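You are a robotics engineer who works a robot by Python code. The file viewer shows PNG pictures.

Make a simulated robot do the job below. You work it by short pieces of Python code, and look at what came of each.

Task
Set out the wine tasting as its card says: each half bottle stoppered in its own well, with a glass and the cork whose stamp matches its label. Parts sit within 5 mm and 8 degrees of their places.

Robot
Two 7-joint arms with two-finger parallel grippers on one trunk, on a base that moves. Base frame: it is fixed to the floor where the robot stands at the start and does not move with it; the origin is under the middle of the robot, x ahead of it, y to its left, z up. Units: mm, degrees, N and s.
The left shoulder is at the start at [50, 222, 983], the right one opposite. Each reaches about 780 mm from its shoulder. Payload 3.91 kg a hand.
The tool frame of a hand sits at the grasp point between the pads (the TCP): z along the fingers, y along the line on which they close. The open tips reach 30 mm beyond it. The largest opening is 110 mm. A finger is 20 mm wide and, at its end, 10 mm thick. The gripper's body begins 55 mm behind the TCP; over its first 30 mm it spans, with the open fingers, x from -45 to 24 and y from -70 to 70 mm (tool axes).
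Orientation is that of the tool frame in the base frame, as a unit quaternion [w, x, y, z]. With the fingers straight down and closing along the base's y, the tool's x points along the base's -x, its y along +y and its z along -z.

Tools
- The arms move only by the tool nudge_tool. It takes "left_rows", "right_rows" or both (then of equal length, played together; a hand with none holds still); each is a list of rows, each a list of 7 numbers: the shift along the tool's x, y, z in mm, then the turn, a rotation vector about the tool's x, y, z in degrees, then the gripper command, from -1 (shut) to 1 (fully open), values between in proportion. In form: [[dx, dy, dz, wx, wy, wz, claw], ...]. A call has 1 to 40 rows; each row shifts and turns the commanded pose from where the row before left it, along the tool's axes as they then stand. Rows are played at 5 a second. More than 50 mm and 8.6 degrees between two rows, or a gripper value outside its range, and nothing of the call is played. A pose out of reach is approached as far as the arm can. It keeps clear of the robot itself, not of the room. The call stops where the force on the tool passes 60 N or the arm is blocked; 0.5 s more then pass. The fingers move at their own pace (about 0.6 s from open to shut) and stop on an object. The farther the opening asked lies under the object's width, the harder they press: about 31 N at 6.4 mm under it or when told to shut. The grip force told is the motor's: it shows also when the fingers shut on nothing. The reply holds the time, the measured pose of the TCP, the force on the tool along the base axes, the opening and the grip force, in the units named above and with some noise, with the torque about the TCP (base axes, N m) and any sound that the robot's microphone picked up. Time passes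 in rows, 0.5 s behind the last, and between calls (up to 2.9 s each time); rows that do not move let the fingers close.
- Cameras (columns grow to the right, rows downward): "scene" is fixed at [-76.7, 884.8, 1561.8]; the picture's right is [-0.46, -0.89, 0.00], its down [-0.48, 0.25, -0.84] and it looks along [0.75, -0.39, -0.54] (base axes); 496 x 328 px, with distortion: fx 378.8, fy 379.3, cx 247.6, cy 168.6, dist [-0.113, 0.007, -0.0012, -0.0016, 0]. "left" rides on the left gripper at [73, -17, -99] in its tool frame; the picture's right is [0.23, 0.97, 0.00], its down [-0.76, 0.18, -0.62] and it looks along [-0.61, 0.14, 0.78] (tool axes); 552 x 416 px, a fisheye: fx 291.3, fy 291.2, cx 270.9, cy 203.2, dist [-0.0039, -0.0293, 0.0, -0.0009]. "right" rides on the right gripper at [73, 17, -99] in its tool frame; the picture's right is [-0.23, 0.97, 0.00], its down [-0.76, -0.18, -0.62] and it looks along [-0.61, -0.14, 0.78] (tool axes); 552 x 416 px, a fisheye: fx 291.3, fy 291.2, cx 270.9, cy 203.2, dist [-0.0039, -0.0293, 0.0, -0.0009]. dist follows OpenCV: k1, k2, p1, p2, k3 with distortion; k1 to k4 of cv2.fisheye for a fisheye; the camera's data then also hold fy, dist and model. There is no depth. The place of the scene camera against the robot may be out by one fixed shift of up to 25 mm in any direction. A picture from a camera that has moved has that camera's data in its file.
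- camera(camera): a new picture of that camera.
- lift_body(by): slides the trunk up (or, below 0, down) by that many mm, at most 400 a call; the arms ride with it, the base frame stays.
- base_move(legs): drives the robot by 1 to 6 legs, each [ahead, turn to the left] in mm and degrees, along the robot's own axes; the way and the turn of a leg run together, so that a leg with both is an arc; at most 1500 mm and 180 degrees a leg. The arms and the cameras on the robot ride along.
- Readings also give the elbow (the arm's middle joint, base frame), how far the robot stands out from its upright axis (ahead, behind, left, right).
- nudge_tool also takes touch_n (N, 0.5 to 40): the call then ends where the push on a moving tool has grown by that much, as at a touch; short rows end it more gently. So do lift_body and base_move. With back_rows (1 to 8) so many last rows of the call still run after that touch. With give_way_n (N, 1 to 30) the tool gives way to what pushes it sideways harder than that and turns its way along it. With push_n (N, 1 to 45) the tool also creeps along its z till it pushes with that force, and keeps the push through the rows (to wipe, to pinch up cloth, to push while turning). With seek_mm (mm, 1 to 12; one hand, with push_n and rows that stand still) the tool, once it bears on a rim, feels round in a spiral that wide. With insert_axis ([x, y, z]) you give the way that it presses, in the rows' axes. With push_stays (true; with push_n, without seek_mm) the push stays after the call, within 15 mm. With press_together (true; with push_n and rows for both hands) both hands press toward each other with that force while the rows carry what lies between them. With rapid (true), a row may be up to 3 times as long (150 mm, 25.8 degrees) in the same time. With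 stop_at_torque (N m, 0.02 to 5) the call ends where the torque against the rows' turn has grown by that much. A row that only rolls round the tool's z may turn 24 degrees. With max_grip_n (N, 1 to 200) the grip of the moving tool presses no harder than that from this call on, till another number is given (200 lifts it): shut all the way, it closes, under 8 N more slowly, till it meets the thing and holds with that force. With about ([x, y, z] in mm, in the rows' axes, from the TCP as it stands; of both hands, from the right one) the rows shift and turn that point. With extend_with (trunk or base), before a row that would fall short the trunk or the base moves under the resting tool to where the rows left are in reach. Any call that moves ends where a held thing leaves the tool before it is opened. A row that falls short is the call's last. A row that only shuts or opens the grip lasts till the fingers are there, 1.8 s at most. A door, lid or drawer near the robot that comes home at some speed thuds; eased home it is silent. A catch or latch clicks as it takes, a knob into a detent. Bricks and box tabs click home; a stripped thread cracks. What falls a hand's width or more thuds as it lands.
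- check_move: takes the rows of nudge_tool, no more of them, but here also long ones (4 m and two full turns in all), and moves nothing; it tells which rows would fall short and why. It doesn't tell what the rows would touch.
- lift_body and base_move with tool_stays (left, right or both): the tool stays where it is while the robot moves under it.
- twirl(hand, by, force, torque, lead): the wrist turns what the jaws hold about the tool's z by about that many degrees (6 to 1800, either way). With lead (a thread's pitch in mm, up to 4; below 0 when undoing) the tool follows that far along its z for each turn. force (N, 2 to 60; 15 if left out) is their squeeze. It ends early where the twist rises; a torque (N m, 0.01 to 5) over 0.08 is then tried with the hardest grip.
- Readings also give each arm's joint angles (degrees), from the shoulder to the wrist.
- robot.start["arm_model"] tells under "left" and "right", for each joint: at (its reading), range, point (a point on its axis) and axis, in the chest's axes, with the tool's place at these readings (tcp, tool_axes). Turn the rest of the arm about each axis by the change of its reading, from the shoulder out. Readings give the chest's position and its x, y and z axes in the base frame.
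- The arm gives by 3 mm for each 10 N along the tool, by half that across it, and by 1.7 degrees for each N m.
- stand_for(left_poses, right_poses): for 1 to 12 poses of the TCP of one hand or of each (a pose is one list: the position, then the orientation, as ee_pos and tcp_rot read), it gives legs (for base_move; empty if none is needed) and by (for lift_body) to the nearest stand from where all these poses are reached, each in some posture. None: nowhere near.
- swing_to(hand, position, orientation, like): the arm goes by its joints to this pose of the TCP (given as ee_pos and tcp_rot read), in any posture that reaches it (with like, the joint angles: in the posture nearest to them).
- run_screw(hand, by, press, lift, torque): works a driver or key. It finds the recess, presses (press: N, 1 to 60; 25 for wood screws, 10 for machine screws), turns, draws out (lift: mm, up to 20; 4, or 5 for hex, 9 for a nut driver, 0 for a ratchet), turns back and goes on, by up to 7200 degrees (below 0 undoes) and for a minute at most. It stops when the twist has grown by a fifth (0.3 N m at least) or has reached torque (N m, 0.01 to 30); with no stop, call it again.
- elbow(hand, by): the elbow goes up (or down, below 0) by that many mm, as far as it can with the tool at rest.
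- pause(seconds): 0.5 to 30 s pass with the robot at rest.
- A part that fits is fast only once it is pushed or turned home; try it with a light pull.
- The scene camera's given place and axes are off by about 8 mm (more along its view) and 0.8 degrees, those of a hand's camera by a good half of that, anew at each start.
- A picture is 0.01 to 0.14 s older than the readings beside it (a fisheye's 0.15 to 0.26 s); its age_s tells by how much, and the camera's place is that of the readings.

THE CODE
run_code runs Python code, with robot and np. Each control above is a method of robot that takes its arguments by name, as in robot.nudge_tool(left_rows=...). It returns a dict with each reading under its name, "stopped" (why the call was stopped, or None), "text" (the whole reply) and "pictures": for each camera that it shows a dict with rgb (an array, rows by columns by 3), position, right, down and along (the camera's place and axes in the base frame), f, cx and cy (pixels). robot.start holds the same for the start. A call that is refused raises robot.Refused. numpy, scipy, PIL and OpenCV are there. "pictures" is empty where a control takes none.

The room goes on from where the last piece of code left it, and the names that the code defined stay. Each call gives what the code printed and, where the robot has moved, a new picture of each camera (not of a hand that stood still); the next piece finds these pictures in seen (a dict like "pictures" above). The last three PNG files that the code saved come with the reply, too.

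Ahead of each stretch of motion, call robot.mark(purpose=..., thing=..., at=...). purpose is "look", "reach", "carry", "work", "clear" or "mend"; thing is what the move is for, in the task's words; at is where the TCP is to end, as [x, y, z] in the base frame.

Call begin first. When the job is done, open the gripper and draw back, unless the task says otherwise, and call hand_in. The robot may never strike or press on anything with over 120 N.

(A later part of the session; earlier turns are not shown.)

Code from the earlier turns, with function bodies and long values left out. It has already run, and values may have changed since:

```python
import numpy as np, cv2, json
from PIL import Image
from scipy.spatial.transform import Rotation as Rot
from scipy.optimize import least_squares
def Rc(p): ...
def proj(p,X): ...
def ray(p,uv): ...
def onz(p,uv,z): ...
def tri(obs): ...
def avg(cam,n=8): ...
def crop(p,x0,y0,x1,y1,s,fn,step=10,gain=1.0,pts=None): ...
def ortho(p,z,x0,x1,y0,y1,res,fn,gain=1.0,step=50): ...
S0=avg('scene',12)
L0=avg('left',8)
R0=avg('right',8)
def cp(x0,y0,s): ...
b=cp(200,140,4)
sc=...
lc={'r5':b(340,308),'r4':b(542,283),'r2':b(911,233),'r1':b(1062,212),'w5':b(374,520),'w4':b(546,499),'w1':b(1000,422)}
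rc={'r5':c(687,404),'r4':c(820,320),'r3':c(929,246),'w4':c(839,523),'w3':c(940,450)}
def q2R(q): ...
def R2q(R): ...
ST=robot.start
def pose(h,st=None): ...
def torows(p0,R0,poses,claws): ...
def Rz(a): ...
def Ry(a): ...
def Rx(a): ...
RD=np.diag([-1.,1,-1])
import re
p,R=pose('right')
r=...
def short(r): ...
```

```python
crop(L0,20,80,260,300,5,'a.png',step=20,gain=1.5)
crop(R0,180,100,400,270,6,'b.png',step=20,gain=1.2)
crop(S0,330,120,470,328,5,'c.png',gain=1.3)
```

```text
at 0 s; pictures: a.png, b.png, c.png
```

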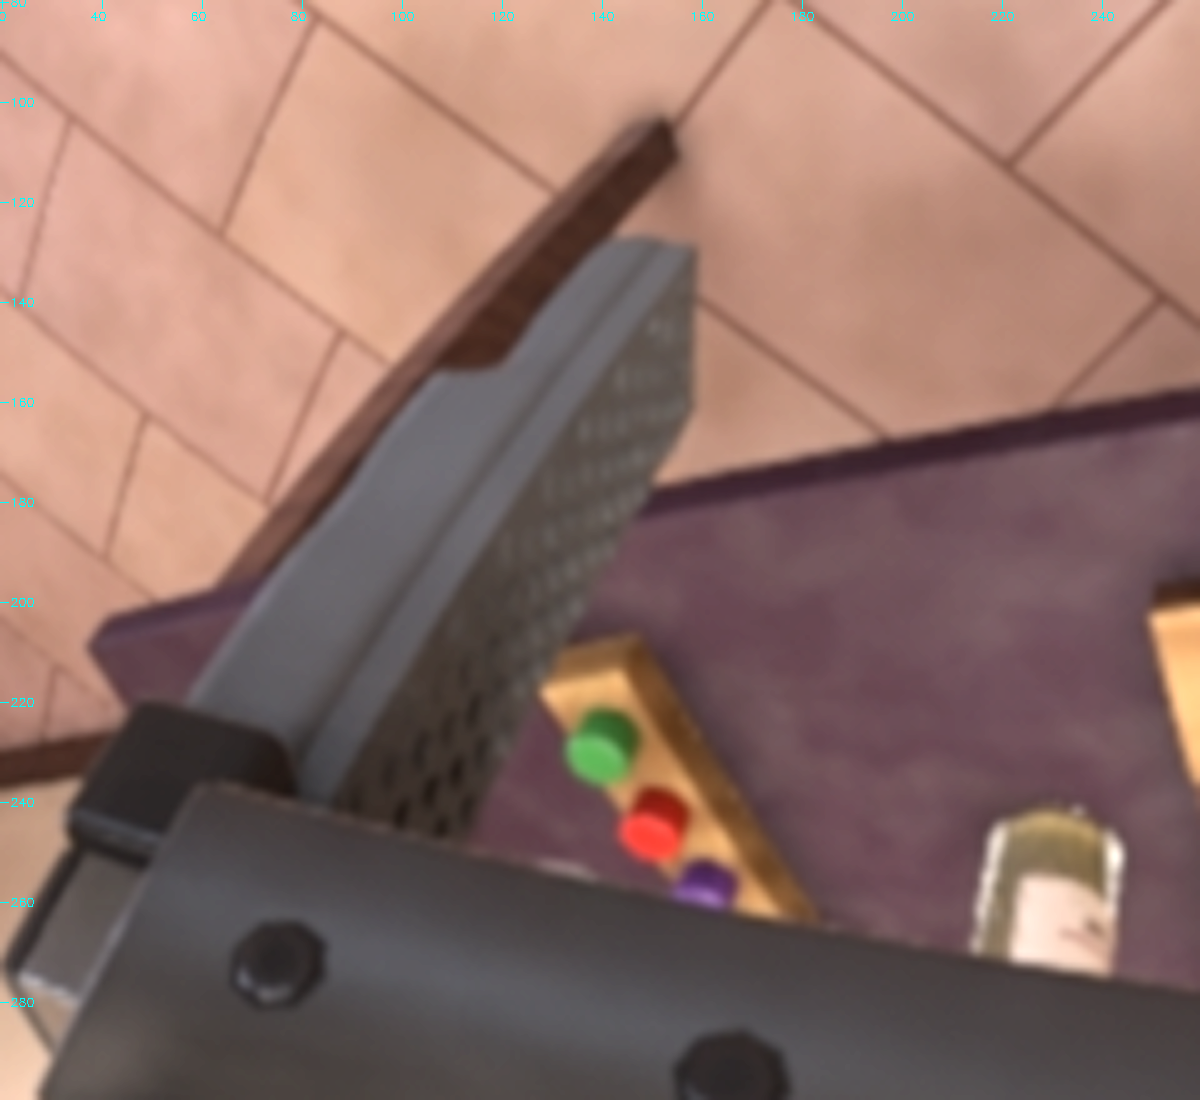

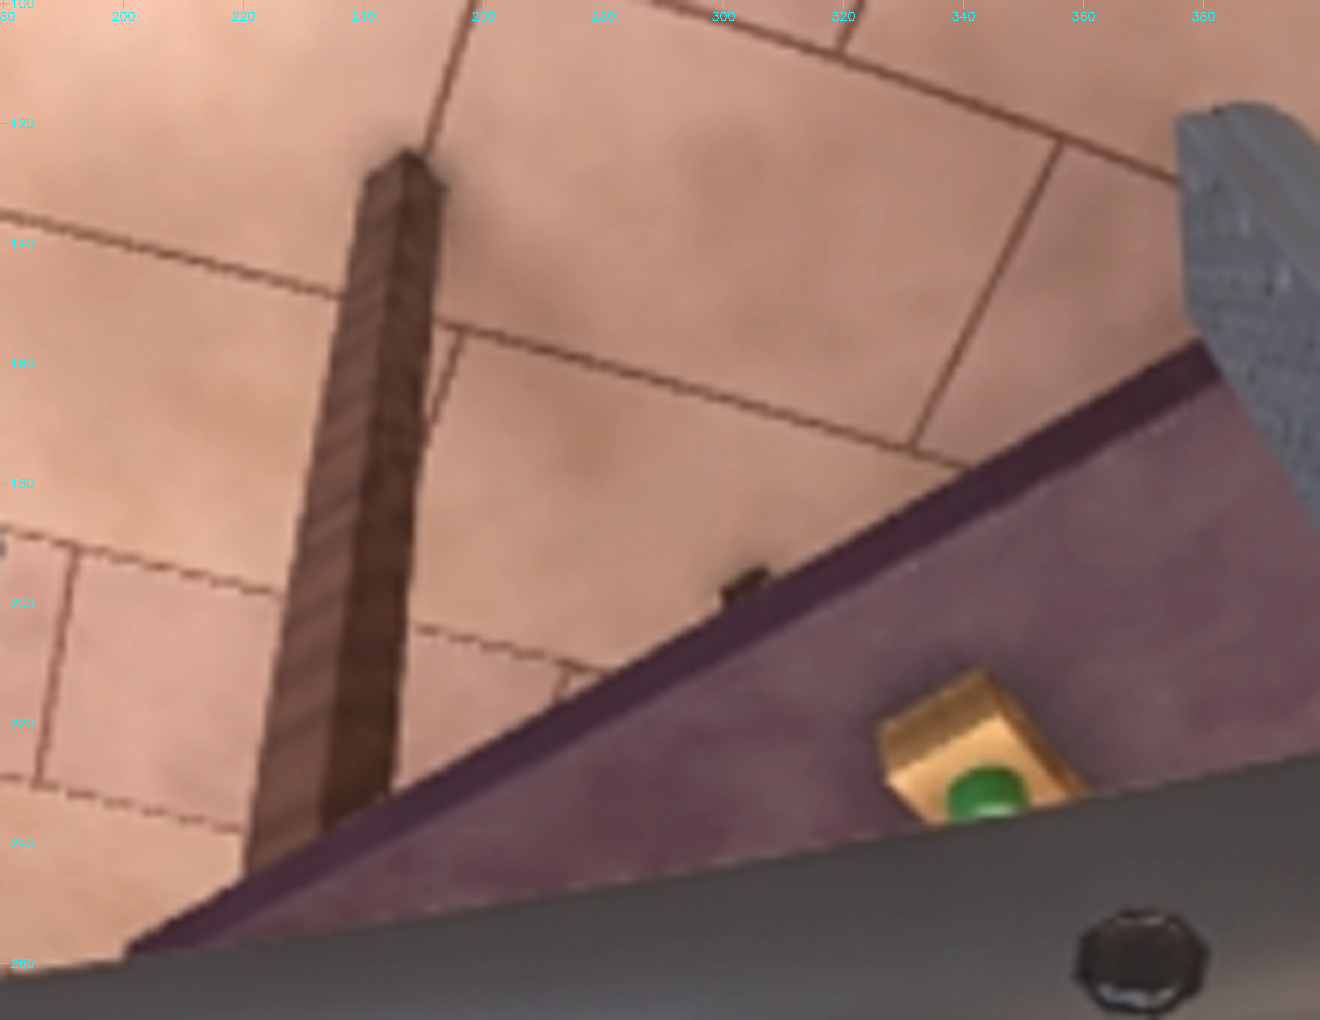

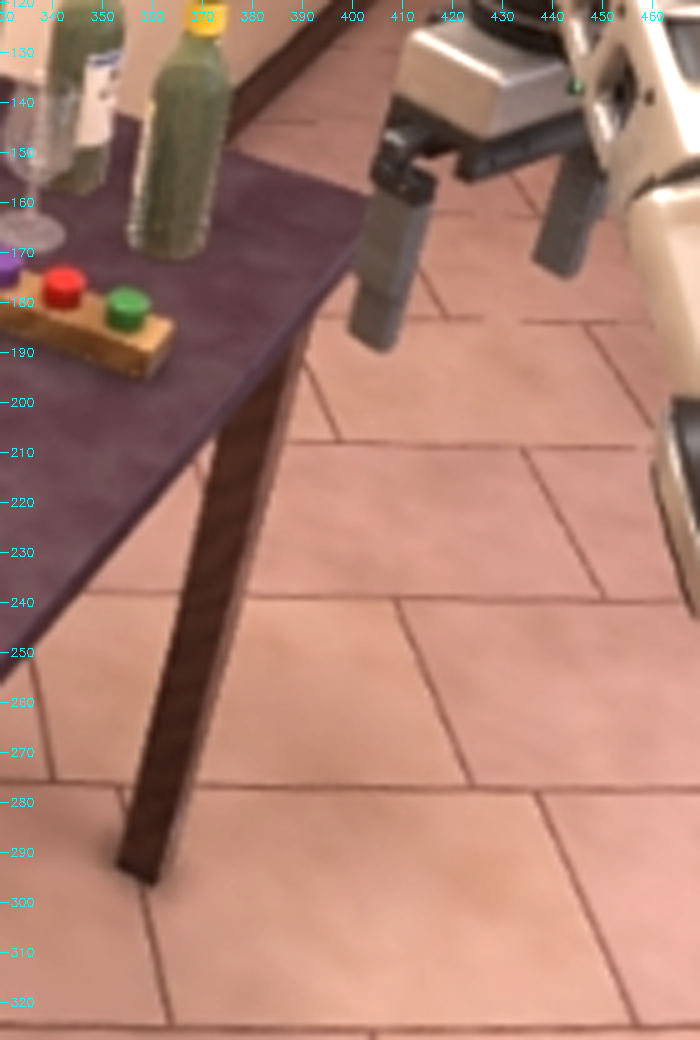

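```python
ims=[ortho(P_,0,150,1650,-1400,600,3.0,None,gain=1.2,step=200) for P_ in (S0,L0,R0)]
Image.fromarray(np.vstack([np.hstack(ims[:2]),np.hstack([ims[2],ims[2]*0])])).save('a.png')
```

```text
at 0 s; pictures: a.png
```

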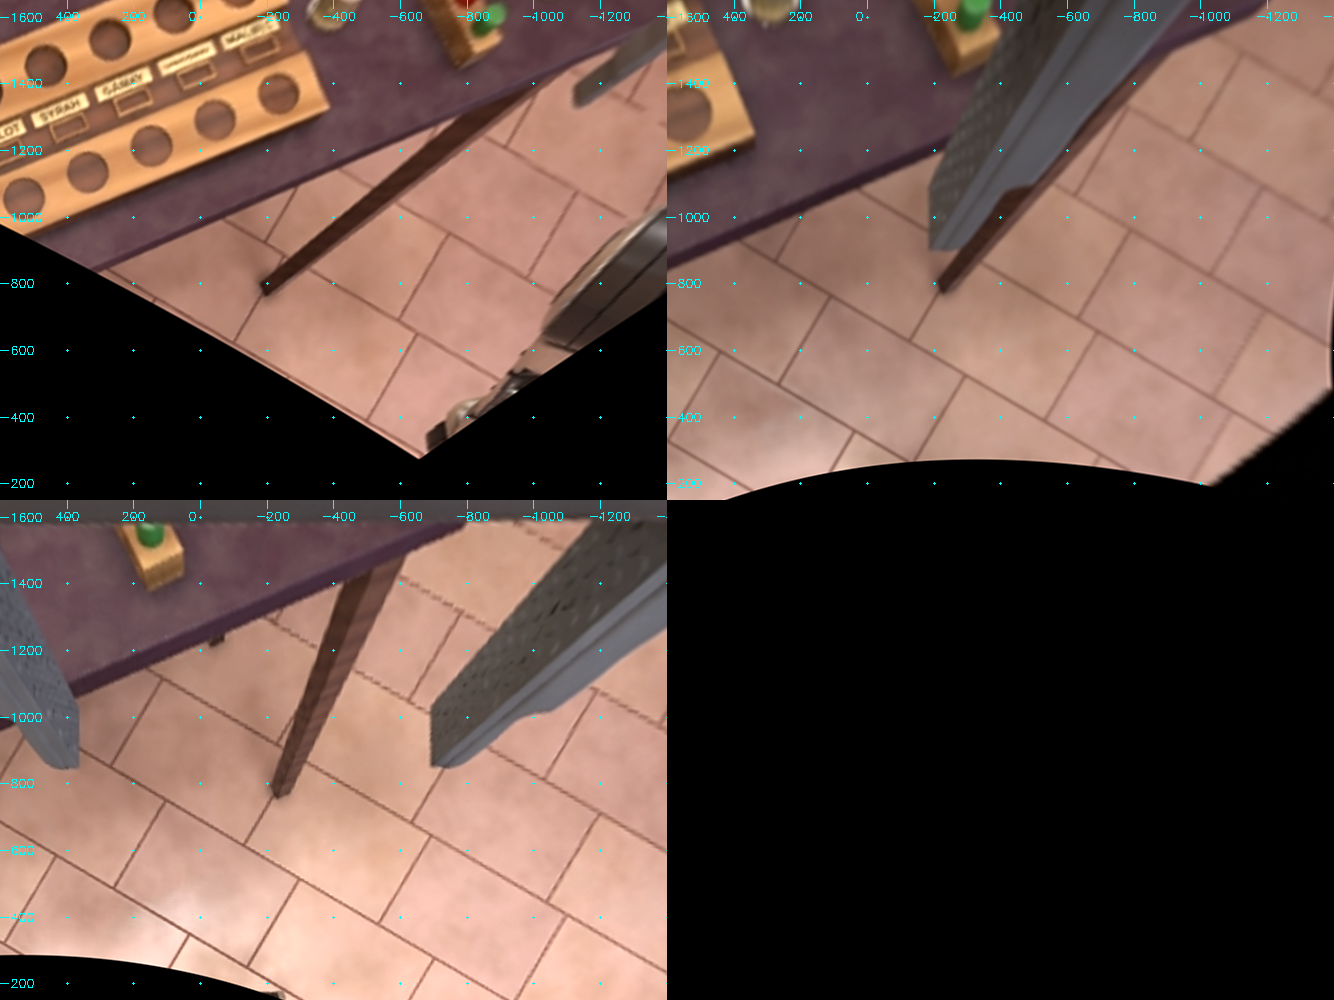

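```python
from scipy import ndimage as ndi
e1=np.array([np.cos(np.radians(59.8)),np.sin(np.radians(59.8)),0]);e2=np.array([e1[1],-e1[0],0])
def samp(img,uv):
    uv=np.asarray(uv); sh=uv.shape[:-1]; u=uv.reshape(-1,2)
    if img.ndim==2: return ndi.map_coordinates(img.astype(float),[u[:,1],u[:,0]],order=3,mode='nearest').reshape(sh)
    return np.stack([samp(img[...,k],uv) for k in range(img.shape[2])],-1)
def junction(p,X):
    g=np.arange(-110,111,2.);A,B=np.meshgrid(g,g,indexing='ij')
    P=X+A[...,None]*e1+B[...,None]*e2
    uv=proj(p,P.reshape(-1,3)); H,W=p['rgb'].shape[:2]
    uc=proj(p,X)[0]
    if not(8<uc[0]<W-8 and 8<uc[1]<H-8): return None
    im=samp(p['rgb'].mean(2),uv).reshape(A.shape).astype(np.float32)
    t=np.arange(-60,61,2.);a,b=np.meshgrid(t,t,indexing='ij');best=None
    im=im-ndi.gaussian_filter(im,8)
    for sg in (1,-1):
        T=-np.maximum(np.exp(-b**2/50),np.exp(-a**2/50)*(sg*b>0)).astype(np.float32);T=T-ndi.gaussian_filter(T,8)
        m=cv2.matchTemplate(im,T,cv2.TM_CCOEFF_NORMED);i,j=np.unravel_index(m.argmax(),m.shape)
        if best is None or m[i,j]>best[0]:
            if 0<i<m.shape[0]-1 and 0<j<m.shape[1]-1:
                di=.5*(m[i-1,j]-m[i+1,j])/(m[i-1,j]-2*m[i,j]+m[i+1,j]);dj=.5*(m[i,j-1]-m[i,j+1])/(m[i,j-1]-2*m[i,j]+m[i,j+1])
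                best=(m[i,j],X+(-50+2*(i+di))*e1+(-50+2*(j+dj))*e2)
    if best is None or best[0]<.75: return None
    return proj(p,best[1])[0],best[0],best[1]
J=[(618,-135),(747,105),(513,-297),(489,258),(645,-690),(381,-540),(852,267),(1113,114),(708,-1197),(816,-1038),(1317,-783),(1047,-627),(915,-285),(940,-770),(775,-985),(1085,-1150),(1210,-950),(1170,-440),(600,440),(340,590),(350,35),(270,-700),(415,-1100),(450,-1040)]
OBS=[]  # (view, name, uv, sigma)
VIEWS={'S0':('scene',S0),'L0':('left',L0),'R0':('right',R0)}
for i,xy in enumerate(J):
    o=[]
    for k,(cn,P_) in VIEWS.items():
        r=junction(P_,np.array([*xy,0.]))
        if r: o.append((k,r))
    print(xy,[(k,round(float(r[1]),2),r[2][:2].round().tolist()) for k,r in o])
    if len(o)>1:
        for k,r in o: OBS.append((k,'J%d'%i,r[0],.4))
```

```text
(618, -135) [('L0', 0.98, [626.0, -125.0]), ('R0', 0.93, [614.0, -130.0])]
(747, 105) [('L0', 0.97, [765.0, 110.0]), ('R0', 0.93, [752.0, 104.0])]
(513, -297) [('L0', 0.98, [527.0, -294.0]), ('R0', 0.93, [515.0, -297.0])]
(489, 258) [('L0', 0.94, [496.0, 269.0]), ('R0', 0.9, [485.0, 261.0])]
(645, -690) [('S0', 0.92, [653.0, -652.0]), ('L0', 0.95, [658.0, -691.0]), ('R0', 0.93, [646.0, -693.0])]
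(381, -540) [('L0', 0.97, [388.0, -531.0]), ('R0', 0.94, [378.0, -533.0])]
(852, 267) [('L0', 0.97, [865.0, 278.0]), ('R0', 0.95, [850.0, 271.0])]
(1113, 114) []
(708, -1197) [('L0', 0.9, [726.0, -1195.0]), ('R0', 0.93, [713.0, -1198.0])]
(816, -1038) [('L0', 0.92, [824.0, -1027.0]), ('R0', 0.95, [811.0, -1030.0])]
(1317, -783) [('R0', 0.86, [1314.0, -782.0])]
(1047, -627) [('L0', 0.82, [1062.0, -623.0]), ('R0', 0.86, [1047.0, -623.0])]
(915, -285) []
(940, -770) [('S0', 0.93, [953.0, -746.0]), ('L0', 0.93, [964.0, -790.0])]
(775, -985) [('S0', 0.94, [815.0, -978.0])]
(1085, -1150) [('S0', 0.89, [1079.0, -1130.0]), ('L0', 0.84, [1094.0, -1187.0])]
(1210, -950) [('S0', 0.87, [1207.0, -914.0]), ('L0', 0.85, [1224.0, -966.0])]
(1170, -440) []
(600, 440) [('L0', 0.97, [598.0, 441.0]), ('R0', 0.92, [586.0, 432.0])]
(340, 590) [('L0', 0.96, [328.0, 600.0]), ('R0', 0.88, [319.0, 590.0])]
(350, 35) [('L0', 0.97, [360.0, 38.0]), ('R0', 0.93, [350.0, 33.0])]
(270, -700) [('R0', 0.94, [278.0, -702.0])]
(415, -1100) [('L0', 0.9, [419.0, -1094.0]), ('R0', 0.93, [408.0, -1099.0])]
(450, -1040) [('L0', 0.92, [455.0, -1034.0]), ('R0', 0.94, [444.0, -1038.0])]
at 0 s; pictures: none, as the robot has not moved
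```

```python
def gray(p,w=(.5,.4,.1)): return p['rgb'].astype(float)@np.array(w)
def circfit(p,C,r0,sign=1,win=6,n=60,img=None,fixr=False,its=3,angs=None,ret=False):
    # horizontal circle at height C[2]; sign=+1: brighter outside
    img=gray(p) if img is None else img
    C=np.array(C,float);r=r0
    an=np.linspace(0,2*np.pi,n,endpoint=False) if angs is None else np.radians(angs)
    D=np.stack([np.cos(an),np.sin(an),0*an],1)
    for it in range(its):
        t=np.linspace(-win,win,61)
        P=C+D[:,None,:]*(r+t)[None,:,None]
        pr=samp(img,proj(p,P.reshape(-1,3)).reshape(len(an),len(t),2))
        g=np.gradient(ndi.gaussian_filter1d(pr,2,axis=1),axis=1)
        g=np.abs(g) if sign==0 else g*sign
        k=g[:,2:-2].argmax(1)+2;ii=np.arange(len(an));gm=g[ii,k]
        dk=np.clip(.5*(g[ii,k-1]-g[ii,k+1])/(g[ii,k-1]-2*gm+g[ii,k+1]-1e-9),-1,1)
        rr=r+t[k]+dk*(t[1]-t[0]);E=C+D*rr[:,None];ok=(gm>.25*np.percentile(gm,80))&(k>2)&(k<len(t)-3)
        f=lambda x:(np.hypot(E[ok,0]-x[0],E[ok,1]-x[1])-(r0 if fixr else x[2]))
        s=least_squares(f,[C[0],C[1],r],loss='cauchy',f_scale=.4)
        C[:2]=s.x[:2];r=r0 if fixr else s.x[2];win=max(win*.7,2.5)
    out=(C,r,float(np.median(np.abs(s.fun))),float((np.abs(s.fun)<1).sum()/len(an)))
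    return out+(E[ok],) if ret else out
for vk,dd in (('S0',sc),('L0',lc),('R0',rc)):
    P_=VIEWS[vk][1]
    for k,uv in dd.items():
        C,r,e,fr=circfit(P_,onz(P_,uv,815)[0],30)
        print(vk,k,C,round(r,2),round(e,2),fr); OBS.append((vk,k,proj(P_,C)[0],.2))
# nominal finger tip corners in hand cameras
for h,P_ in (('left',L0),('right',R0)):
    p,R=pose(h)
    pts=np.array([[sx*10,sy*55,30] for sy in (-1,1) for sx in (-1,1)])@R.T+p
    print(h,proj(P_,pts))
p,R=pose('left')
pts=np.array([[sx*10,sy*d,30] for sy in (-1,1) for sx in (-1,1) for d in (55,65)])@R.T+p
print(proj(S0,pts))
crop(S0,390,155,455,200,16,'a.png',gain=1.4,pts=proj(S0,pts))
```

```text
S0 r5 [614.9  349.59 815.  ] 29.71 0.29 1.0
S0 r4 [577.15 440.59 815.  ] 29.82 0.32 1.0
S0 r3 [539.87 531.8  815.  ] 30.0 0.17 1.0
S0 r2 [502.22 623.16 815.  ] 29.93 0.14 0.9833333333333333
S0 r1 [464.73 714.77 815.  ] 30.09 0.15 1.0
S0 w5 [768.46 407.73 815.  ] 30.31 0.23 0.9833333333333333
S0 w4 [730.73 499.28 815.  ] 30.18 0.28 0.9666666666666667
S0 w3 [692.5  591.33 815.  ] 30.38 0.25 1.0
S0 w2 [655.06 683.29 815.  ] 30.31 0.18 0.9666666666666667
S0 w1 [617.2  775.57 815.  ] 30.5 0.24 1.0
L0 r5 [623.03 339.55 815.  ] 30.86 0.15 0.95
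L0 r4 [583.34 434.99 815.  ] 31.12 0.24 0.9833333333333333
L0 r2 [504.76 625.34 815.  ] 30.6 0.19 1.0
L0 r1 [465.71 720.72 815.  ] 30.72 0.24 0.95
L0 w5 [784.06 405.25 815.  ] 31.48 0.31 0.9666666666666667
L0 w4 [743.88 501.9  815.  ] 31.42 0.26 0.9666666666666667
L0 w1 [623.81 791.69 815.  ] 31.11 0.31 0.95
R0 r5 [608.34 337.33 815.  ] 30.05 0.28 0.95
R0 r4 [569.76 429.43 815.  ] 30.11 0.27 0.9833333333333333
R0 r3 [531.52 521.34 815.  ] 30.11 0.3 0.9666666666666667
R0 w4 [724.35 496.5  815.  ] 30.86 0.47 0.85
R0 w3 [685.37 589.73 815.  ] 30.85 0.38 0.85
left [[166.79 157.44]
 [168.55 123.34]
 [361.44 195.  ]
 [375.5  166.3 ]]
right [[183.31 195.03]
 [169.32 166.23]
 [378.31 157.35]
 [376.77 123.32]]
[[442.42 168.82]
 [445.27 167.71]
 [449.74 173.2 ]
 [452.59 172.04]
 [408.5  181.96]
 [405.17 183.24]
 [415.82 186.87]
 [412.48 188.2 ]]
at 0 s; pictures: a.png
```

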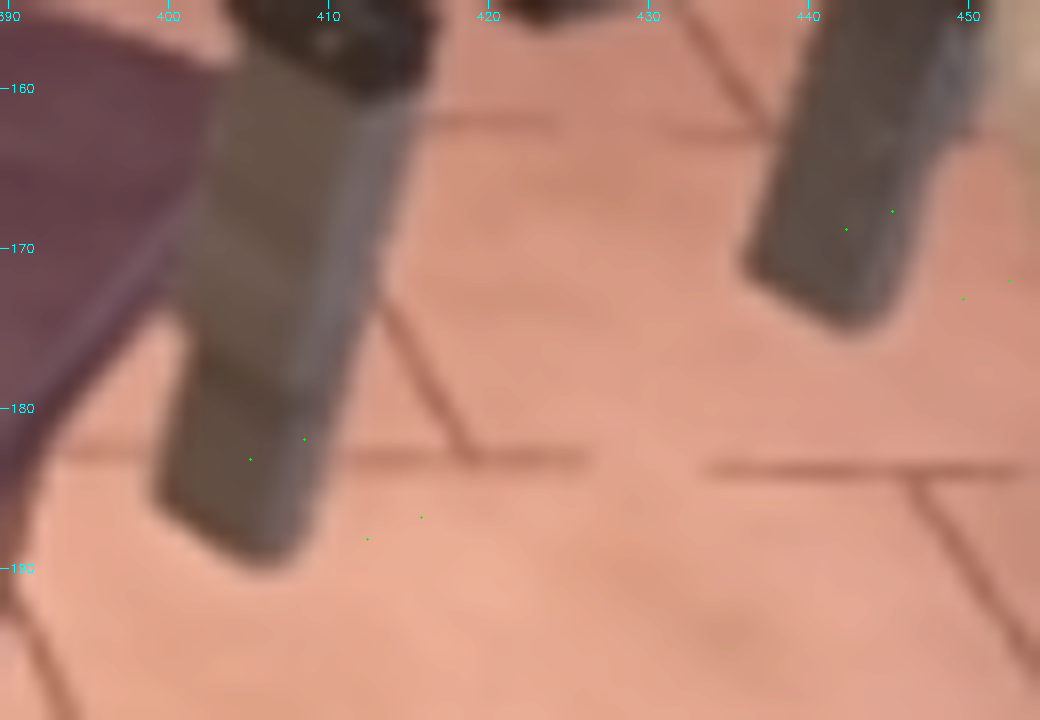

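```python
A=np.hstack([crop(L0,135,115,175,175,10,None,gain=1.6),crop(L0,350,160,390,220,10,None,gain=1.6)])
B=np.hstack([crop(R0,150,150,190,210,10,None,gain=1.3),crop(R0,360,105,400,165,10,None,gain=1.3)])
Image.fromarray(np.vstack([A,B])).save('a.png')
```

```text
at 0 s; pictures: a.png
```

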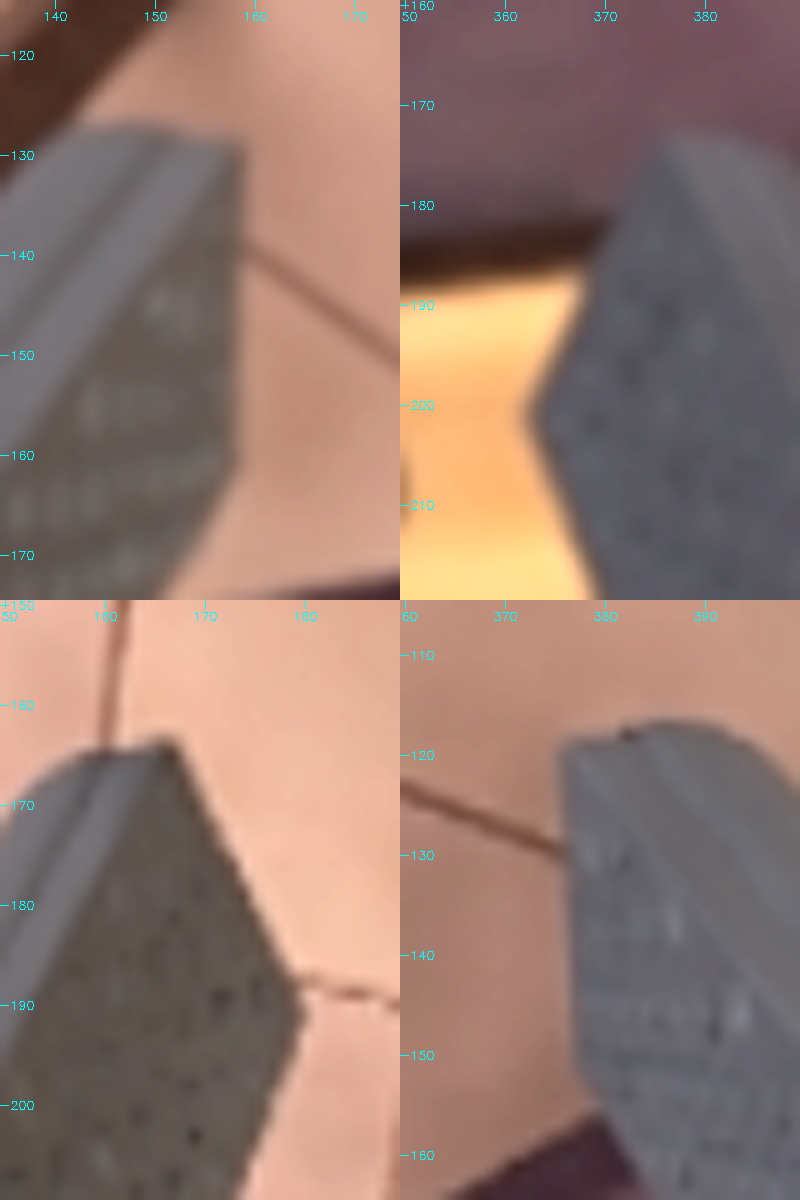

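```python
MNT={'left':(np.array([73,-17,-99.]),),'right':(np.array([73,17,-99.]),)}
CAL={'scene':np.zeros(6),'left':np.zeros(6),'right':np.zeros(6)}
def corr(p,cn,cal=None,extra=None):
    c=(cal or CAL)[cn]; 
    if extra is not None: c=c+extra
    R=Rc(p); U,_,Vt=np.linalg.svd(R); R=U@Vt
    R2=R@Rot.from_rotvec(c[3:],degrees=True).as_matrix()
    q=dict(p); q['position']=p['position']+R@c[:3]; q['right'],q['down'],q['along']=R2.T
    return q
# camera in tool frame (nominal), from the start data
TOOLCAM={}
for h in ('left','right'):
    p,R=pose(h,robot.start);P_=robot.start['pictures'][h]
    q=dict(P_);q['position']=R.T@(P_['position']-p)
    for k in ('right','down','along'): q[k]=R.T@P_[k]
    del q['rgb']; TOOLCAM[h]=q; print(h,q['position'],q['right'].round(4).tolist(),q['down'].round(4).tolist(),q['along'].round(4).tolist())
FING={'left':[((10,-55,30),(159.0,128.5)),((-10,-55,30),(158.3,161.3)),((10,55,30),(376.2,172.3)),((-10,55,30),(362.0,200.8))],
      'right':[((10,-55,30),(166.8,162.9)),((-10,-55,30),(180.2,191.0)),((10,55,30),(375.2,118.6)),((-10,55,30),(377.0,151.7))]}
pL,RL=pose('left',robot.start)
KNOWN=[('S0',RL@[-10,65,30]+pL,(398.8,185.6),.8),('S0',RL@[-10,-55,30]+pL,(435.8,171.3),.6)]
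PTS={}
def BA(verbose=True):
    names=sorted({o[1] for o in OBS}); vks=list(VIEWS)
    for n in names:
        if n not in PTS:
            os=[o for o in OBS if o[1]==n]
            PTS[n]=onz(VIEWS[os[0][0]][1],os[0][2],0 if n[0]=='J' else 815)[0] if (n[0] in 'Jrw' or len(os)<2) else tri([(corr(VIEWS[o[0]][1],VIEWS[o[0]][0]),o[2]) for o in os])[0]
    ni={n:i for i,n in enumerate(names)}
    x0=np.concatenate([CAL['scene'],CAL['left'],CAL['right'],np.zeros(6*len(vks)),np.array([PTS[n] for n in names]).ravel()])
    byv={k:[o for o in OBS if o[0]==k] for k in vks}
    def f(x,rep=False):
        cal={'scene':x[:6],'left':x[6:12],'right':x[12:18]};ex=x[18:18+6*len(vks)].reshape(-1,6);X=x[18+6*len(vks):].reshape(-1,3)
        r=[x[:6]/[12,12,15,.6,.6,.6],x[6:12]/[3,3,4,.4,.4,.4],x[12:18]/[3,3,4,.4,.4,.4]]
        for i,k in enumerate(vks):
            cn,P_=VIEWS[k];q=corr(P_,cn,cal,ex[i]); r.append(ex[i]/([.01]*3+[.001]*3 if cn=='scene' else [.35]*3+[.06]*3))
            if byv[k]:
                e=proj(q,X[[ni[o[1]] for o in byv[k]]])-np.array([o[2] for o in byv[k]])
                r.append((e/np.array([o[3] for o in byv[k]])[:,None]).ravel())
                if rep: print(k,'rms',np.sqrt((e**2).mean()).round(2),[(o[1],ee.round(1).tolist()) for o,ee in zip(byv[k],e) if np.abs(ee).max()>.7])
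            for vk,XX,uv,sg in KNOWN:
                if vk==k:
                    r.append((proj(q,XX)[0]-uv)/sg)
                    if rep: print('  known',proj(q,XX)[0]-uv)
        for h in FING:
            e=proj(corr(TOOLCAM[h],h,cal),[a for a,b in FING[h]])-np.array([b for a,b in FING[h]]); r.append(e.ravel()/.7)
            if rep: print(h,'fing',e.round(1).tolist())
        r.append(np.array([X[ni[n],2]/.5 for n in names if n[0]=='J']))
        for g in ('r','w'):
            zz=np.array([X[ni[n],2] for n in names if n[0]==g and len(n)==2]); r.append((zz-zz.mean())/.1)
        return np.concatenate(r)
    s=least_squares(f,x0,loss='soft_l1',f_scale=2,x_scale='jac',max_nfev=60); x=s.x
    CAL.update({'scene':x[:6],'left':x[6:12],'right':x[12:18]})
    X=x[18+6*len(vks):].reshape(-1,3)
    for n in names: PTS[n]=X[ni[n]]
    if verbose:
        f(x,True); cov=np.linalg.pinv(s.jac.T@s.jac); sd=np.sqrt(np.diag(cov))
        for i,k in enumerate(CAL): print(k,CAL[k],'+-',sd[6*i:6*i+6])
        for n in names:
            if n[0]!='J': print(n,PTS[n],sd[18+6*len(vks)+3*ni[n]:][:3])
BA()
```

```text
left [ 72.64 -17.75 -99.45] [0.2273, 0.9739, -0.0006] [-0.7621, 0.1775, -0.6227] [-0.6063, 0.1419, 0.7825]
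right [ 73.   15.8 -99.3] [-0.2279, 0.9737, -0.0008] [-0.7616, -0.1787, -0.6229] [-0.6066, -0.1414, 0.7822]
S0 rms 0.03 []
  known [-0.07 -0.08]
  known [ 0.01 -0.03]
L0 rms 0.04 []
R0 rms 0.05 []
left fing [[0.3, -0.9], [-0.0, 1.7], [0.2, -0.7], [-0.4, 0.5]]
right fing [[-0.2, -0.6], [0.6, 0.5], [-0.1, -0.6], [-0.2, 0.7]]
scene [ 4.72  0.23 -8.11  0.38  0.37 -0.03] +- [3.22 2.36 3.49 0.18 0.17 0.17]
left [ 2.28 -3.35  6.71  0.14 -0.06  0.07] +- [0.41 0.62 0.5  0.23 0.13 0.12]
right [ 0.27  1.91  1.23 -0.12  0.29  0.27] +- [0.52 0.6  0.52 0.22 0.17 0.12]
r1 [459.19 705.88 821.59] [1.83 2.08 1.94]
r2 [496.79 613.68 821.59] [1.75 1.75 1.94]
r3 [534.61 521.47 821.58] [1.79 1.58 1.94]
r4 [572.28 429.46 821.59] [1.72 1.28 1.94]
r5 [610.34 337.3  821.59] [1.75 1.17 1.93]
w1 [607.19 766.76 827.05] [2.2  2.38 2.47]
w2 [645.13 674.61 827.05] [2.27 2.12 2.47]
w3 [682.98 582.58 827.05] [2.17 1.9  2.47]
w4 [721.05 490.34 827.05] [2.16 1.64 2.47]
w5 [759.15 398.18 827.04] [2.31 1.53 2.47]
at 0 s; pictures: none, as the robot has not moved
```

```python
print([robot.camera(camera='right')['pictures']['right']['position'] for i in range(3)])
for h,sg in (('left',-1),('right',1)):
    TOOLCAM[h]['position']=np.array([73,sg*16.9,-99.2])
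BA(False)
S=corr(S0,'scene');L=corr(L0,'left');Rr=corr(R0,'right')
TH=22.3; RT=Rz(TH)
def T(X): return np.asarray(X,float)@RT      # world->table frame
def W(U): return np.asarray(U,float)@RT.T    # table->world
a=cp(120,180,6);la=cp(20,80,5);rb=cp(180,100,6);sb=cp(250,75,7);s5=cp(330,120,5);sg_=cp(40,165,7)
for z in (795,805,815):
    print(z,'edge S',T(onz(S,[a(1310,372),a(1100,610),a(862,870)],z))[:,:2].ravel(),'L',T(onz(L,[la(1190,416),la(660,515),la(92,650),b(1000,32)],z))[:,:2].ravel(),'R',T(onz(Rr,[rb(1222,385),rb(240,925)],z))[:,:2].ravel())
print('rack bottom corner',tri([(S,sb(765,845)),(L,la(638,636)),(Rr,rb(982,670))]))
print('green stopper top',tri([(S,sb(739,735)),(L,la(597,760))]),'red',tri([(S,sb(650,705)),(L,la(650,836))]))
print('leg',T(onz(Rr,[rb(405,150),rb(445,187),rb(365,178)],0)))
print('corners',T(onz(S,[sb(253,318),sg_(74,650)],805)))
```

```text
[array([ 267.1,   -5.9, 1240. ]), array([ 267.1,   -5.9, 1240. ]), array([ 267.1,   -5.9, 1240. ])]
795 edge S [582.61  42.35 579.13 236.74 577.08 407.87] L [ 579.15   46.6   585.05 -171.28  596.83 -566.    592.11  427.66] R [ 584.31  -88.03  590.58 -497.28]
805 edge S [578.38  52.83 574.95 244.7  572.93 413.61] L [ 573.42   48.07  579.19 -165.01  590.71 -551.02  586.09  420.73] R [ 576.72  -88.5   582.86 -488.56]
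815 edge S [574.16  63.31 570.77 252.66 568.78 419.34] L [ 567.69   49.53  573.33 -158.74  584.59 -536.05  580.07  413.79] R [ 569.14  -88.96  575.13 -479.84]
rack bottom corner (array([666.37,  53.32, 802.01]), [array([-0.1,  0.1]), array([-0.3, -0.2]), array([0.2, 0.2])])
green stopper top (array([702.53,  46.86, 844.02]), [array([0. , 0.1]), array([-0. ,  0.1])]) red (array([746.03,  67.75, 842.82]), [array([0. , 0.1]), array([-0. ,  0.2])])
leg [[ 619.13 -498.05    0.  ]
 [ 662.42 -492.43    0.  ]
 [ 619.39 -537.42    0.  ]]
corners [[1183.34 -538.49  805.  ]
 [1158.16  640.37  805.  ]]
at 0 s; pictures: none, as the robot has not moved
```

```python
ZT=802
def axis_h(p,uv,xy):
    r=ray(p,uv)[0];o=p['position'];t=np.dot(np.array(xy)-o[:2],r[:2])/np.dot(r[:2],r[:2]);X=o+t*r;return X
B0={}
for n,bot,top in (('green',(343,897),(381,459)),('yellow',(790,680),(855,281)),('blue',(655,590),(706,202)),('purple',(501,480),(539,116)),('red',(326,452),(352,94))):
    f=onz(S,sb(*bot),ZT)[0];d=f-S['position'];d[2]=0;d/=np.linalg.norm(d);c_=f+27*d
    X=axis_h(S,sb(*top),c_[:2]); B0[n]=X; print(n,T(c_),T(X),X[2]-ZT)
for n,uv in (('g5',sb(599,639)),('gA',sg_(756,349)),('gB',sg_(646,526)),('gC',sg_(380,676)),('gD',sg_(532,796))):
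    print(n,T(onz(S,uv,ZT+2)[0]))
print('glass top',axis_h(S,sg_(463,541),onz(S,sg_(532,796),ZT+2)[0][:2]))
for n,uv in (('green',(739,735)),('red',(650,705)),('purple',(565,677)),('blue',(481,647))): print(n,T(onz(S,sb(*uv),843)[0]))
for uv in ((137,437),(191,455),(245,476),(301,497)): print('cork',T(onz(S,sb(*uv),825)[0]))
cb=onz(S,[(194.8,219.8),(273.5,165.8)],ZT);print('card',T(cb))
print(T(tri([(S,(154.2,132)),(Rr,(528,320))])[0]))
for uv,v in (((154.2,132),T(cb[0])[1]),((243,93.3),T(cb[1])[1])):
    r=T(ray(S,uv)[0]);o=T(S['position']);print('card top',o+r*(v-o[1])/r[1])
for n in PTS:
    if n[0]!='J':print(n,T(PTS[n]))
am=robot.start['arm_model']['right'];P_=np.array(am['point']);print(np.linalg.norm(np.diff(P_,axis=0),axis=1),np.linalg.norm(P_[3]-P_[1]),np.linalg.norm(P_[5]-P_[3]))
```

```text
green [788.18 -56.99 802.  ] [ 789.42  -56.26 1022.94] 220.9360284624804
yellow [ 704.32 -379.56  802.  ] [ 708.92 -377.87 1025.38] 223.38205475523273
blue [ 809.   -417.36  802.  ] [ 812.94 -415.63 1028.23] 226.2277299399375
purple [ 947.32 -474.37  802.  ] [ 949.14 -473.42 1026.69] 224.6865912265357
red [1051.68 -433.58  802.  ] [1052.32 -433.18 1025.74] 223.73525182301069
g5 [ 795.19 -320.51  804.  ]
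gA [1105.68  334.08  804.  ]
gB [1045.12  438.44  804.  ]
gC [1052.57  561.97  804.  ]
gD [953.74 556.8  804.  ]
glass top [671.11 876.04 933.29]
green [ 668.66 -225.16  843.  ]
red [ 716.28 -220.74  843.  ]
purple [ 762.74 -215.89  843.  ]
blue [ 811.18 -212.99  843.  ]
cork [1112.76 -313.58  825.  ]
cork [1073.71 -316.02  825.  ]
cork [1033.38 -315.32  825.  ]
cork [ 993.24 -315.43  825.  ]
card [[ 972.98  251.73  802.  ]
 [ 979.17 -167.77  802.  ]]
[1222.17  181.62 1021.01]
card top [1124.35  251.73 1059.09]
card top [1133.37 -167.77 1057.59]
r1 [693.11 478.07 821.32]
r2 [692.88 378.44 821.32]
r3 [692.82 278.73 821.31]
r4 [692.73 179.21 821.32]
r5 [692.94  79.41 821.32]
w1 [853.16 478.11 826.84]
w2 [853.26 378.42 826.84]
w3 [853.34 278.84 826.85]
w4 [853.53 178.98 826.85]
w5 [853.78  79.19 826.84]
[ 64.4   89.26 209.27  94.24 195.9   55.  ] 298.2432899496651 288.6871143643235
at 0 s; pictures: none, as the robot has not moved
```

```python
def mark(purpose,thing,U): robot.mark(purpose=purpose,thing=thing,at=[float(round(x,1)) for x in W(U)])
mark('reach','half bottle with the green neck band',(789,-57,1005))
ST=robot.lift_body(by=200); print(ST['text'])
p,R=pose('right')
for z in [850,800,760,700,650]:
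  out=[]
  for y in [-60,-160,-230]:
    ps=[((380,y,1000),RD),((380,y,z),RD),((-50,y,z),RD)]
    m=short(robot.check_move(right_rows=torows(p,R,ps,-1)))
    out.append((y,[(a,b[:22],float(c)-50) for a,b,c,d in m]))
  print(z,out)
```

```text
time: 2.9
left_ee_pos: [325.0, 241.2, 1356.1]
left_tcp_rot: [0.001, -0.001, 1.0, 0.0]
left_ft_force: [-0.4, 0.0, 0.4]
left_wrist_torque: [0.0, 0.0, -0.04]
left_finger_gap: 109.8
left_grip_force: 0.1
left_joint angles: [-8.1, 145.0, 44.1, 86.1, 147.3, -110.3, 34.5]
left_elbow: [98.4, 381.2, 1430.3]
right_ee_pos: [340.9, -23.1, 1340.6]
right_tcp_rot: [0.0, 0.001, 1.0, 0.0]
right_ft_force: [0.1, 0.4, 0.5]
right_wrist_torque: [-0.02, -0.01, -0.03]
right_finger_gap: 110.3
right_grip_force: 0.0
right_joint angles: [135.7, 11.7, -83.1, 72.9, -48.3, 115.1, -106.2]
right_elbow: [254.7, -264.7, 1397.9]
trunk travel left (down, up): [-425.0, 57.0]
robot x, y, heading: [1.5, 2.1, 0.1]
stands out: [386.0, 293.0, 456.0, 328.0]
chest position: [0.8, 0.8, 1182.5]
chest axes: [[1.0, 0.0, -0.0002], [0.0, 1.0, 0.0], [0.0002, 0.0, 1.0]]
850 [(-60, [('3', 'the arm would meet the', 204.0)]), (-160, [('3', 'joint 4 at its end (1 ', 208.0)]), (-230, [('3', 'joint 4 at its end (1 ', 219.0)])]
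800 [(-60, [('3', 'the arm would meet the', 204.0)]), (-160, [('3', 'the arm would meet the', 203.0)]), (-230, [('3', 'joint 4 at its end (1 ', 158.0)])]
760 [(-60, [('3', 'the arm would meet the', 203.0)]), (-160, [('3', 'the arm would meet the', 204.0)]), (-230, [('3', 'the arm would meet the', 165.0)])]
700 [(-60, [('3', 'the arm would meet the', 204.0)]), (-160, [('3', 'the arm would meet the', 202.0)]), (-230, [('3', 'the arm would meet the', 167.0)])]
650 [(-60, [('3', 'the arm would meet the', 203.0)]), (-160, [('3', 'the arm would meet the', 202.0)]), (-230, [('3', 'the arm would meet the', 180.0)])]
at 3 s; pictures: scene, right, left
```

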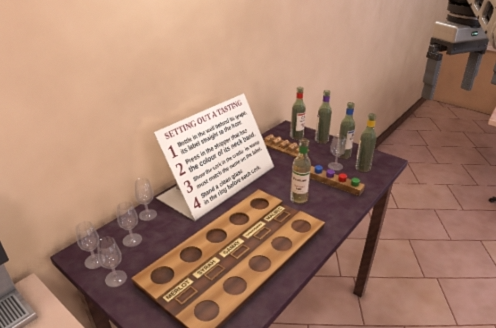

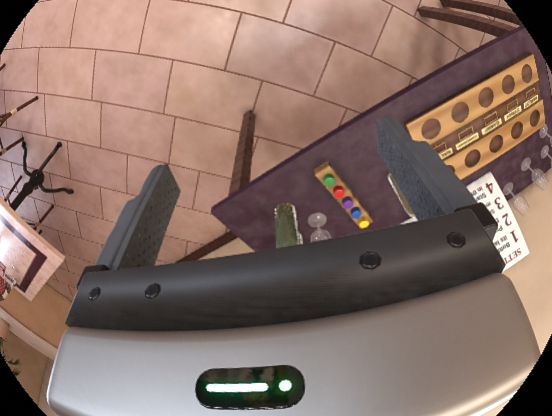

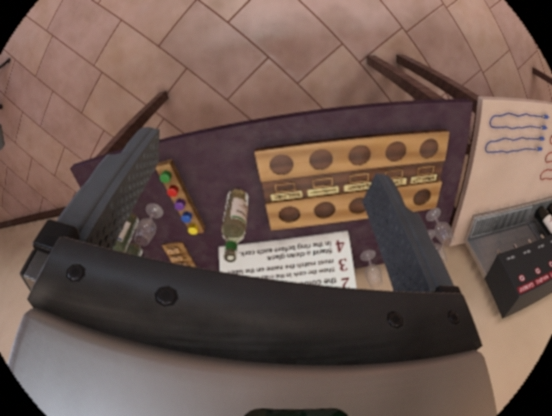

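```python
def addview(key,cn,P_,floor=True,verbose=True):
    VIEWS[key]=(cn,P_); OBS[:]=[o for o in OBS if o[0]!=key]; q=corr(P_,cn); H,Wd=P_['rgb'].shape[:2]; got=[]
    for n,X in list(PTS.items()):
        uv=proj(q,X)[0]
        if (X-q['position'])@q['along']<20 or not(10<uv[0]<Wd-10 and 10<uv[1]<H-10): continue
        if n[0] in 'rw' and len(n)==2:
            try: C,r,e,fr=circfit(q,X,30.2,win=5)
            except Exception: continue
            if fr>.8 and abs(r-30.2)<1 and np.linalg.norm(C-X)<8: OBS.append((key,n,proj(q,C)[0],.2)); got.append((n,T(C-X)[:2].round(1).tolist(),round(float(r),1)))
        elif n[0]=='J' and floor:
            r=junction(q,X*[1,1,0])
            if r and r[1]>.85 and np.linalg.norm(r[2]-X)<20: OBS.append((key,n,r[0],.4)); got.append(n)
    if verbose: print(key,got)
L1=avg('left',6);R1=avg('right',6);S1=avg('scene',12)
addview('L1','left',L1);addview('R1','right',R1);addview('S1','scene',S1)
BA()
AM=robot.start['arm_model']
def fk(h,q):
    m=AM[h];R=np.eye(3);t=np.zeros(3);pts=[];axs=[]
    for i in range(7):
        P_=R@np.array(m['point'][i])+t;A=R@np.array(m['axis'][i]);A/=np.linalg.norm(A);pts.append(P_);axs.append(A)
        Ri=Rot.from_rotvec(A*np.radians(q[i]-m['at'][i])).as_matrix();R=Ri@R;t=Ri@(t-P_)+P_
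    return R@np.array(m['tcp'])+t,R@np.array(m['tool_axes']).T,np.array(pts),np.array(axs)
def ik(h,p,R,q0,its=60,center=0.0):
    rg=np.array(AM[h]['range']);q=np.array(q0,float);mid=rg.mean(1);hw=(rg[:,1]-rg[:,0])/2
    for it in range(its):
        x,Rx_,pts,axs=fk(h,q);e=np.r_[(p-x)/300,Rot.from_matrix(R@Rx_.T).as_rotvec()]
        Jm=np.vstack([np.cross(axs,x-pts).T/300,axs.T]);n=np.linalg.norm(e)
        if n<1e-4 and (center==0 or it>8): break
        if n>.2:e*=.2/n
        w=np.ones(7)
        for k in range(3):
            Jp=(Jm*w).T@np.linalg.inv((Jm*w)@Jm.T+1e-4*np.eye(6));dq=Jp@e
            if center and it<8: dq+=(np.eye(7)-Jp@Jm)@(-center*w*((q-mid)/hw)**5)
            qn=q+np.degrees(dq);bad=((qn<rg[:,0])|(qn>rg[:,1]))&(w>0)
            if not bad.any():break
            w[bad]=0
        q=np.clip(qn,rg[:,0],rg[:,1])
    x,Rx_,pts,axs=fk(h,q)
    return q,np.linalg.norm(p-x),np.degrees(np.linalg.norm(Rot.from_matrix(R@Rx_.T).as_rotvec())),pts
print(fk('right',ST['right_joint angles'])[0],fk('left',ST['left_joint angles'])[0])
crop(R1,230,140,430,270,6,'a.png',step=20,gain=1.2)
crop(L1,100,140,300,290,6,'b.png',step=20,gain=1.4)
crop(R1,430,130,552,270,8,'c.png',step=20,gain=1.2)
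```

```text
L1 ['J0', 'J1', 'J13', 'J16', 'J18', 'J19', 'J2', 'J20', 'J22', 'J23', 'J3', 'J4', 'J5', 'J8', 'J9', ('r1', [-0.5, -2.3], 29.6), ('r2', [-0.5, -2.1], 29.6), ('r3', [-0.6, -2.0], 29.5), ('r4', [-0.8, -2.2], 29.7), ('r5', [-0.2, -2.1], 29.8), ('w1', [-0.8, -2.9], 29.7), ('w4', [-0.5, -2.0], 29.9), ('w5', [-0.8, -2.0], 29.9)]
R1 ['J0', 'J1', 'J11', 'J18', 'J2', 'J20', 'J22', 'J23', 'J3', 'J4', 'J5', 'J6', 'J8', 'J9', ('r1', [-3.9, -2.1], 30.1), ('r2', [-3.9, -1.8], 29.8), ('r3', [-4.0, -1.2], 30.0), ('r4', [-3.9, -0.9], 30.0), ('r5', [-3.7, -0.9], 30.0), ('w1', [-4.4, -2.0], 30.4), ('w2', [-4.5, -1.9], 30.4), ('w3', [-4.4, -1.5], 30.4), ('w4', [-4.1, -1.0], 30.4)]
S1 ['J13', 'J15', 'J16', 'J4', 'J8', 'J9', ('r1', [0.0, -0.0], 30.2), ('r2', [0.0, -0.0], 30.1), ('r3', [0.1, -0.0], 30.2), ('r4', [-0.1, 0.0], 30.0), ('r5', [-0.1, -0.2], 29.9), ('w1', [0.1, 0.0], 30.4), ('w2', [0.0, 0.0], 30.3), ('w3', [-0.2, 0.1], 30.4), ('w4', [0.0, -0.1], 30.2), ('w5', [-0.1, 0.0], 30.3)]
S0 rms 0.03 []
  known [-0.27  0.08]
  known [-0.18  0.03]
L0 rms 0.05 []
R0 rms 0.06 []
L1 rms 0.06 []
R1 rms 0.04 []
S1 rms 0.04 []
left fing [[0.2, -0.6], [-0.1, 1.9], [0.2, -0.7], [-0.4, 0.5]]
right fing [[-0.3, -0.4], [0.6, 0.6], [-0.2, -0.9], [-0.2, 0.4]]
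scene [ 5.6   0.56 -7.3   0.49  0.37  0.11] +- [2.29 1.86 2.44 0.14 0.14 0.14]
left [ 1.2  -3.44  6.62  0.02 -0.01  0.14] +- [0.35 0.45 0.46 0.16 0.11 0.11]
right [-1.02  1.81  1.3  -0.27  0.35  0.42] +- [0.43 0.44 0.5  0.15 0.13 0.11]
r1 [460.72 705.01 822.43] [1.58 1.44 1.33]
r2 [498.18 612.76 822.42] [1.47 1.28 1.33]
r3 [535.83 520.54 822.42] [1.4  1.18 1.33]
r4 [573.39 428.38 822.42] [1.33 1.07 1.33]
r5 [611.45 336.17 822.42] [1.31 1.04 1.33]
w1 [608.8  765.64 828.32] [1.77 1.68 1.72]
w2 [646.6  673.45 828.32] [1.7  1.56 1.72]
w3 [684.28 581.41 828.32] [1.61 1.48 1.72]
w4 [722.28 489.16 828.33] [1.54 1.37 1.71]
w5 [760.12 396.94 828.32] [1.59 1.36 1.72]
[340.42 -22.44 157.28] [323.93 241.12 173.41]
at 3 s; pictures: a.png, b.png, c.png
```

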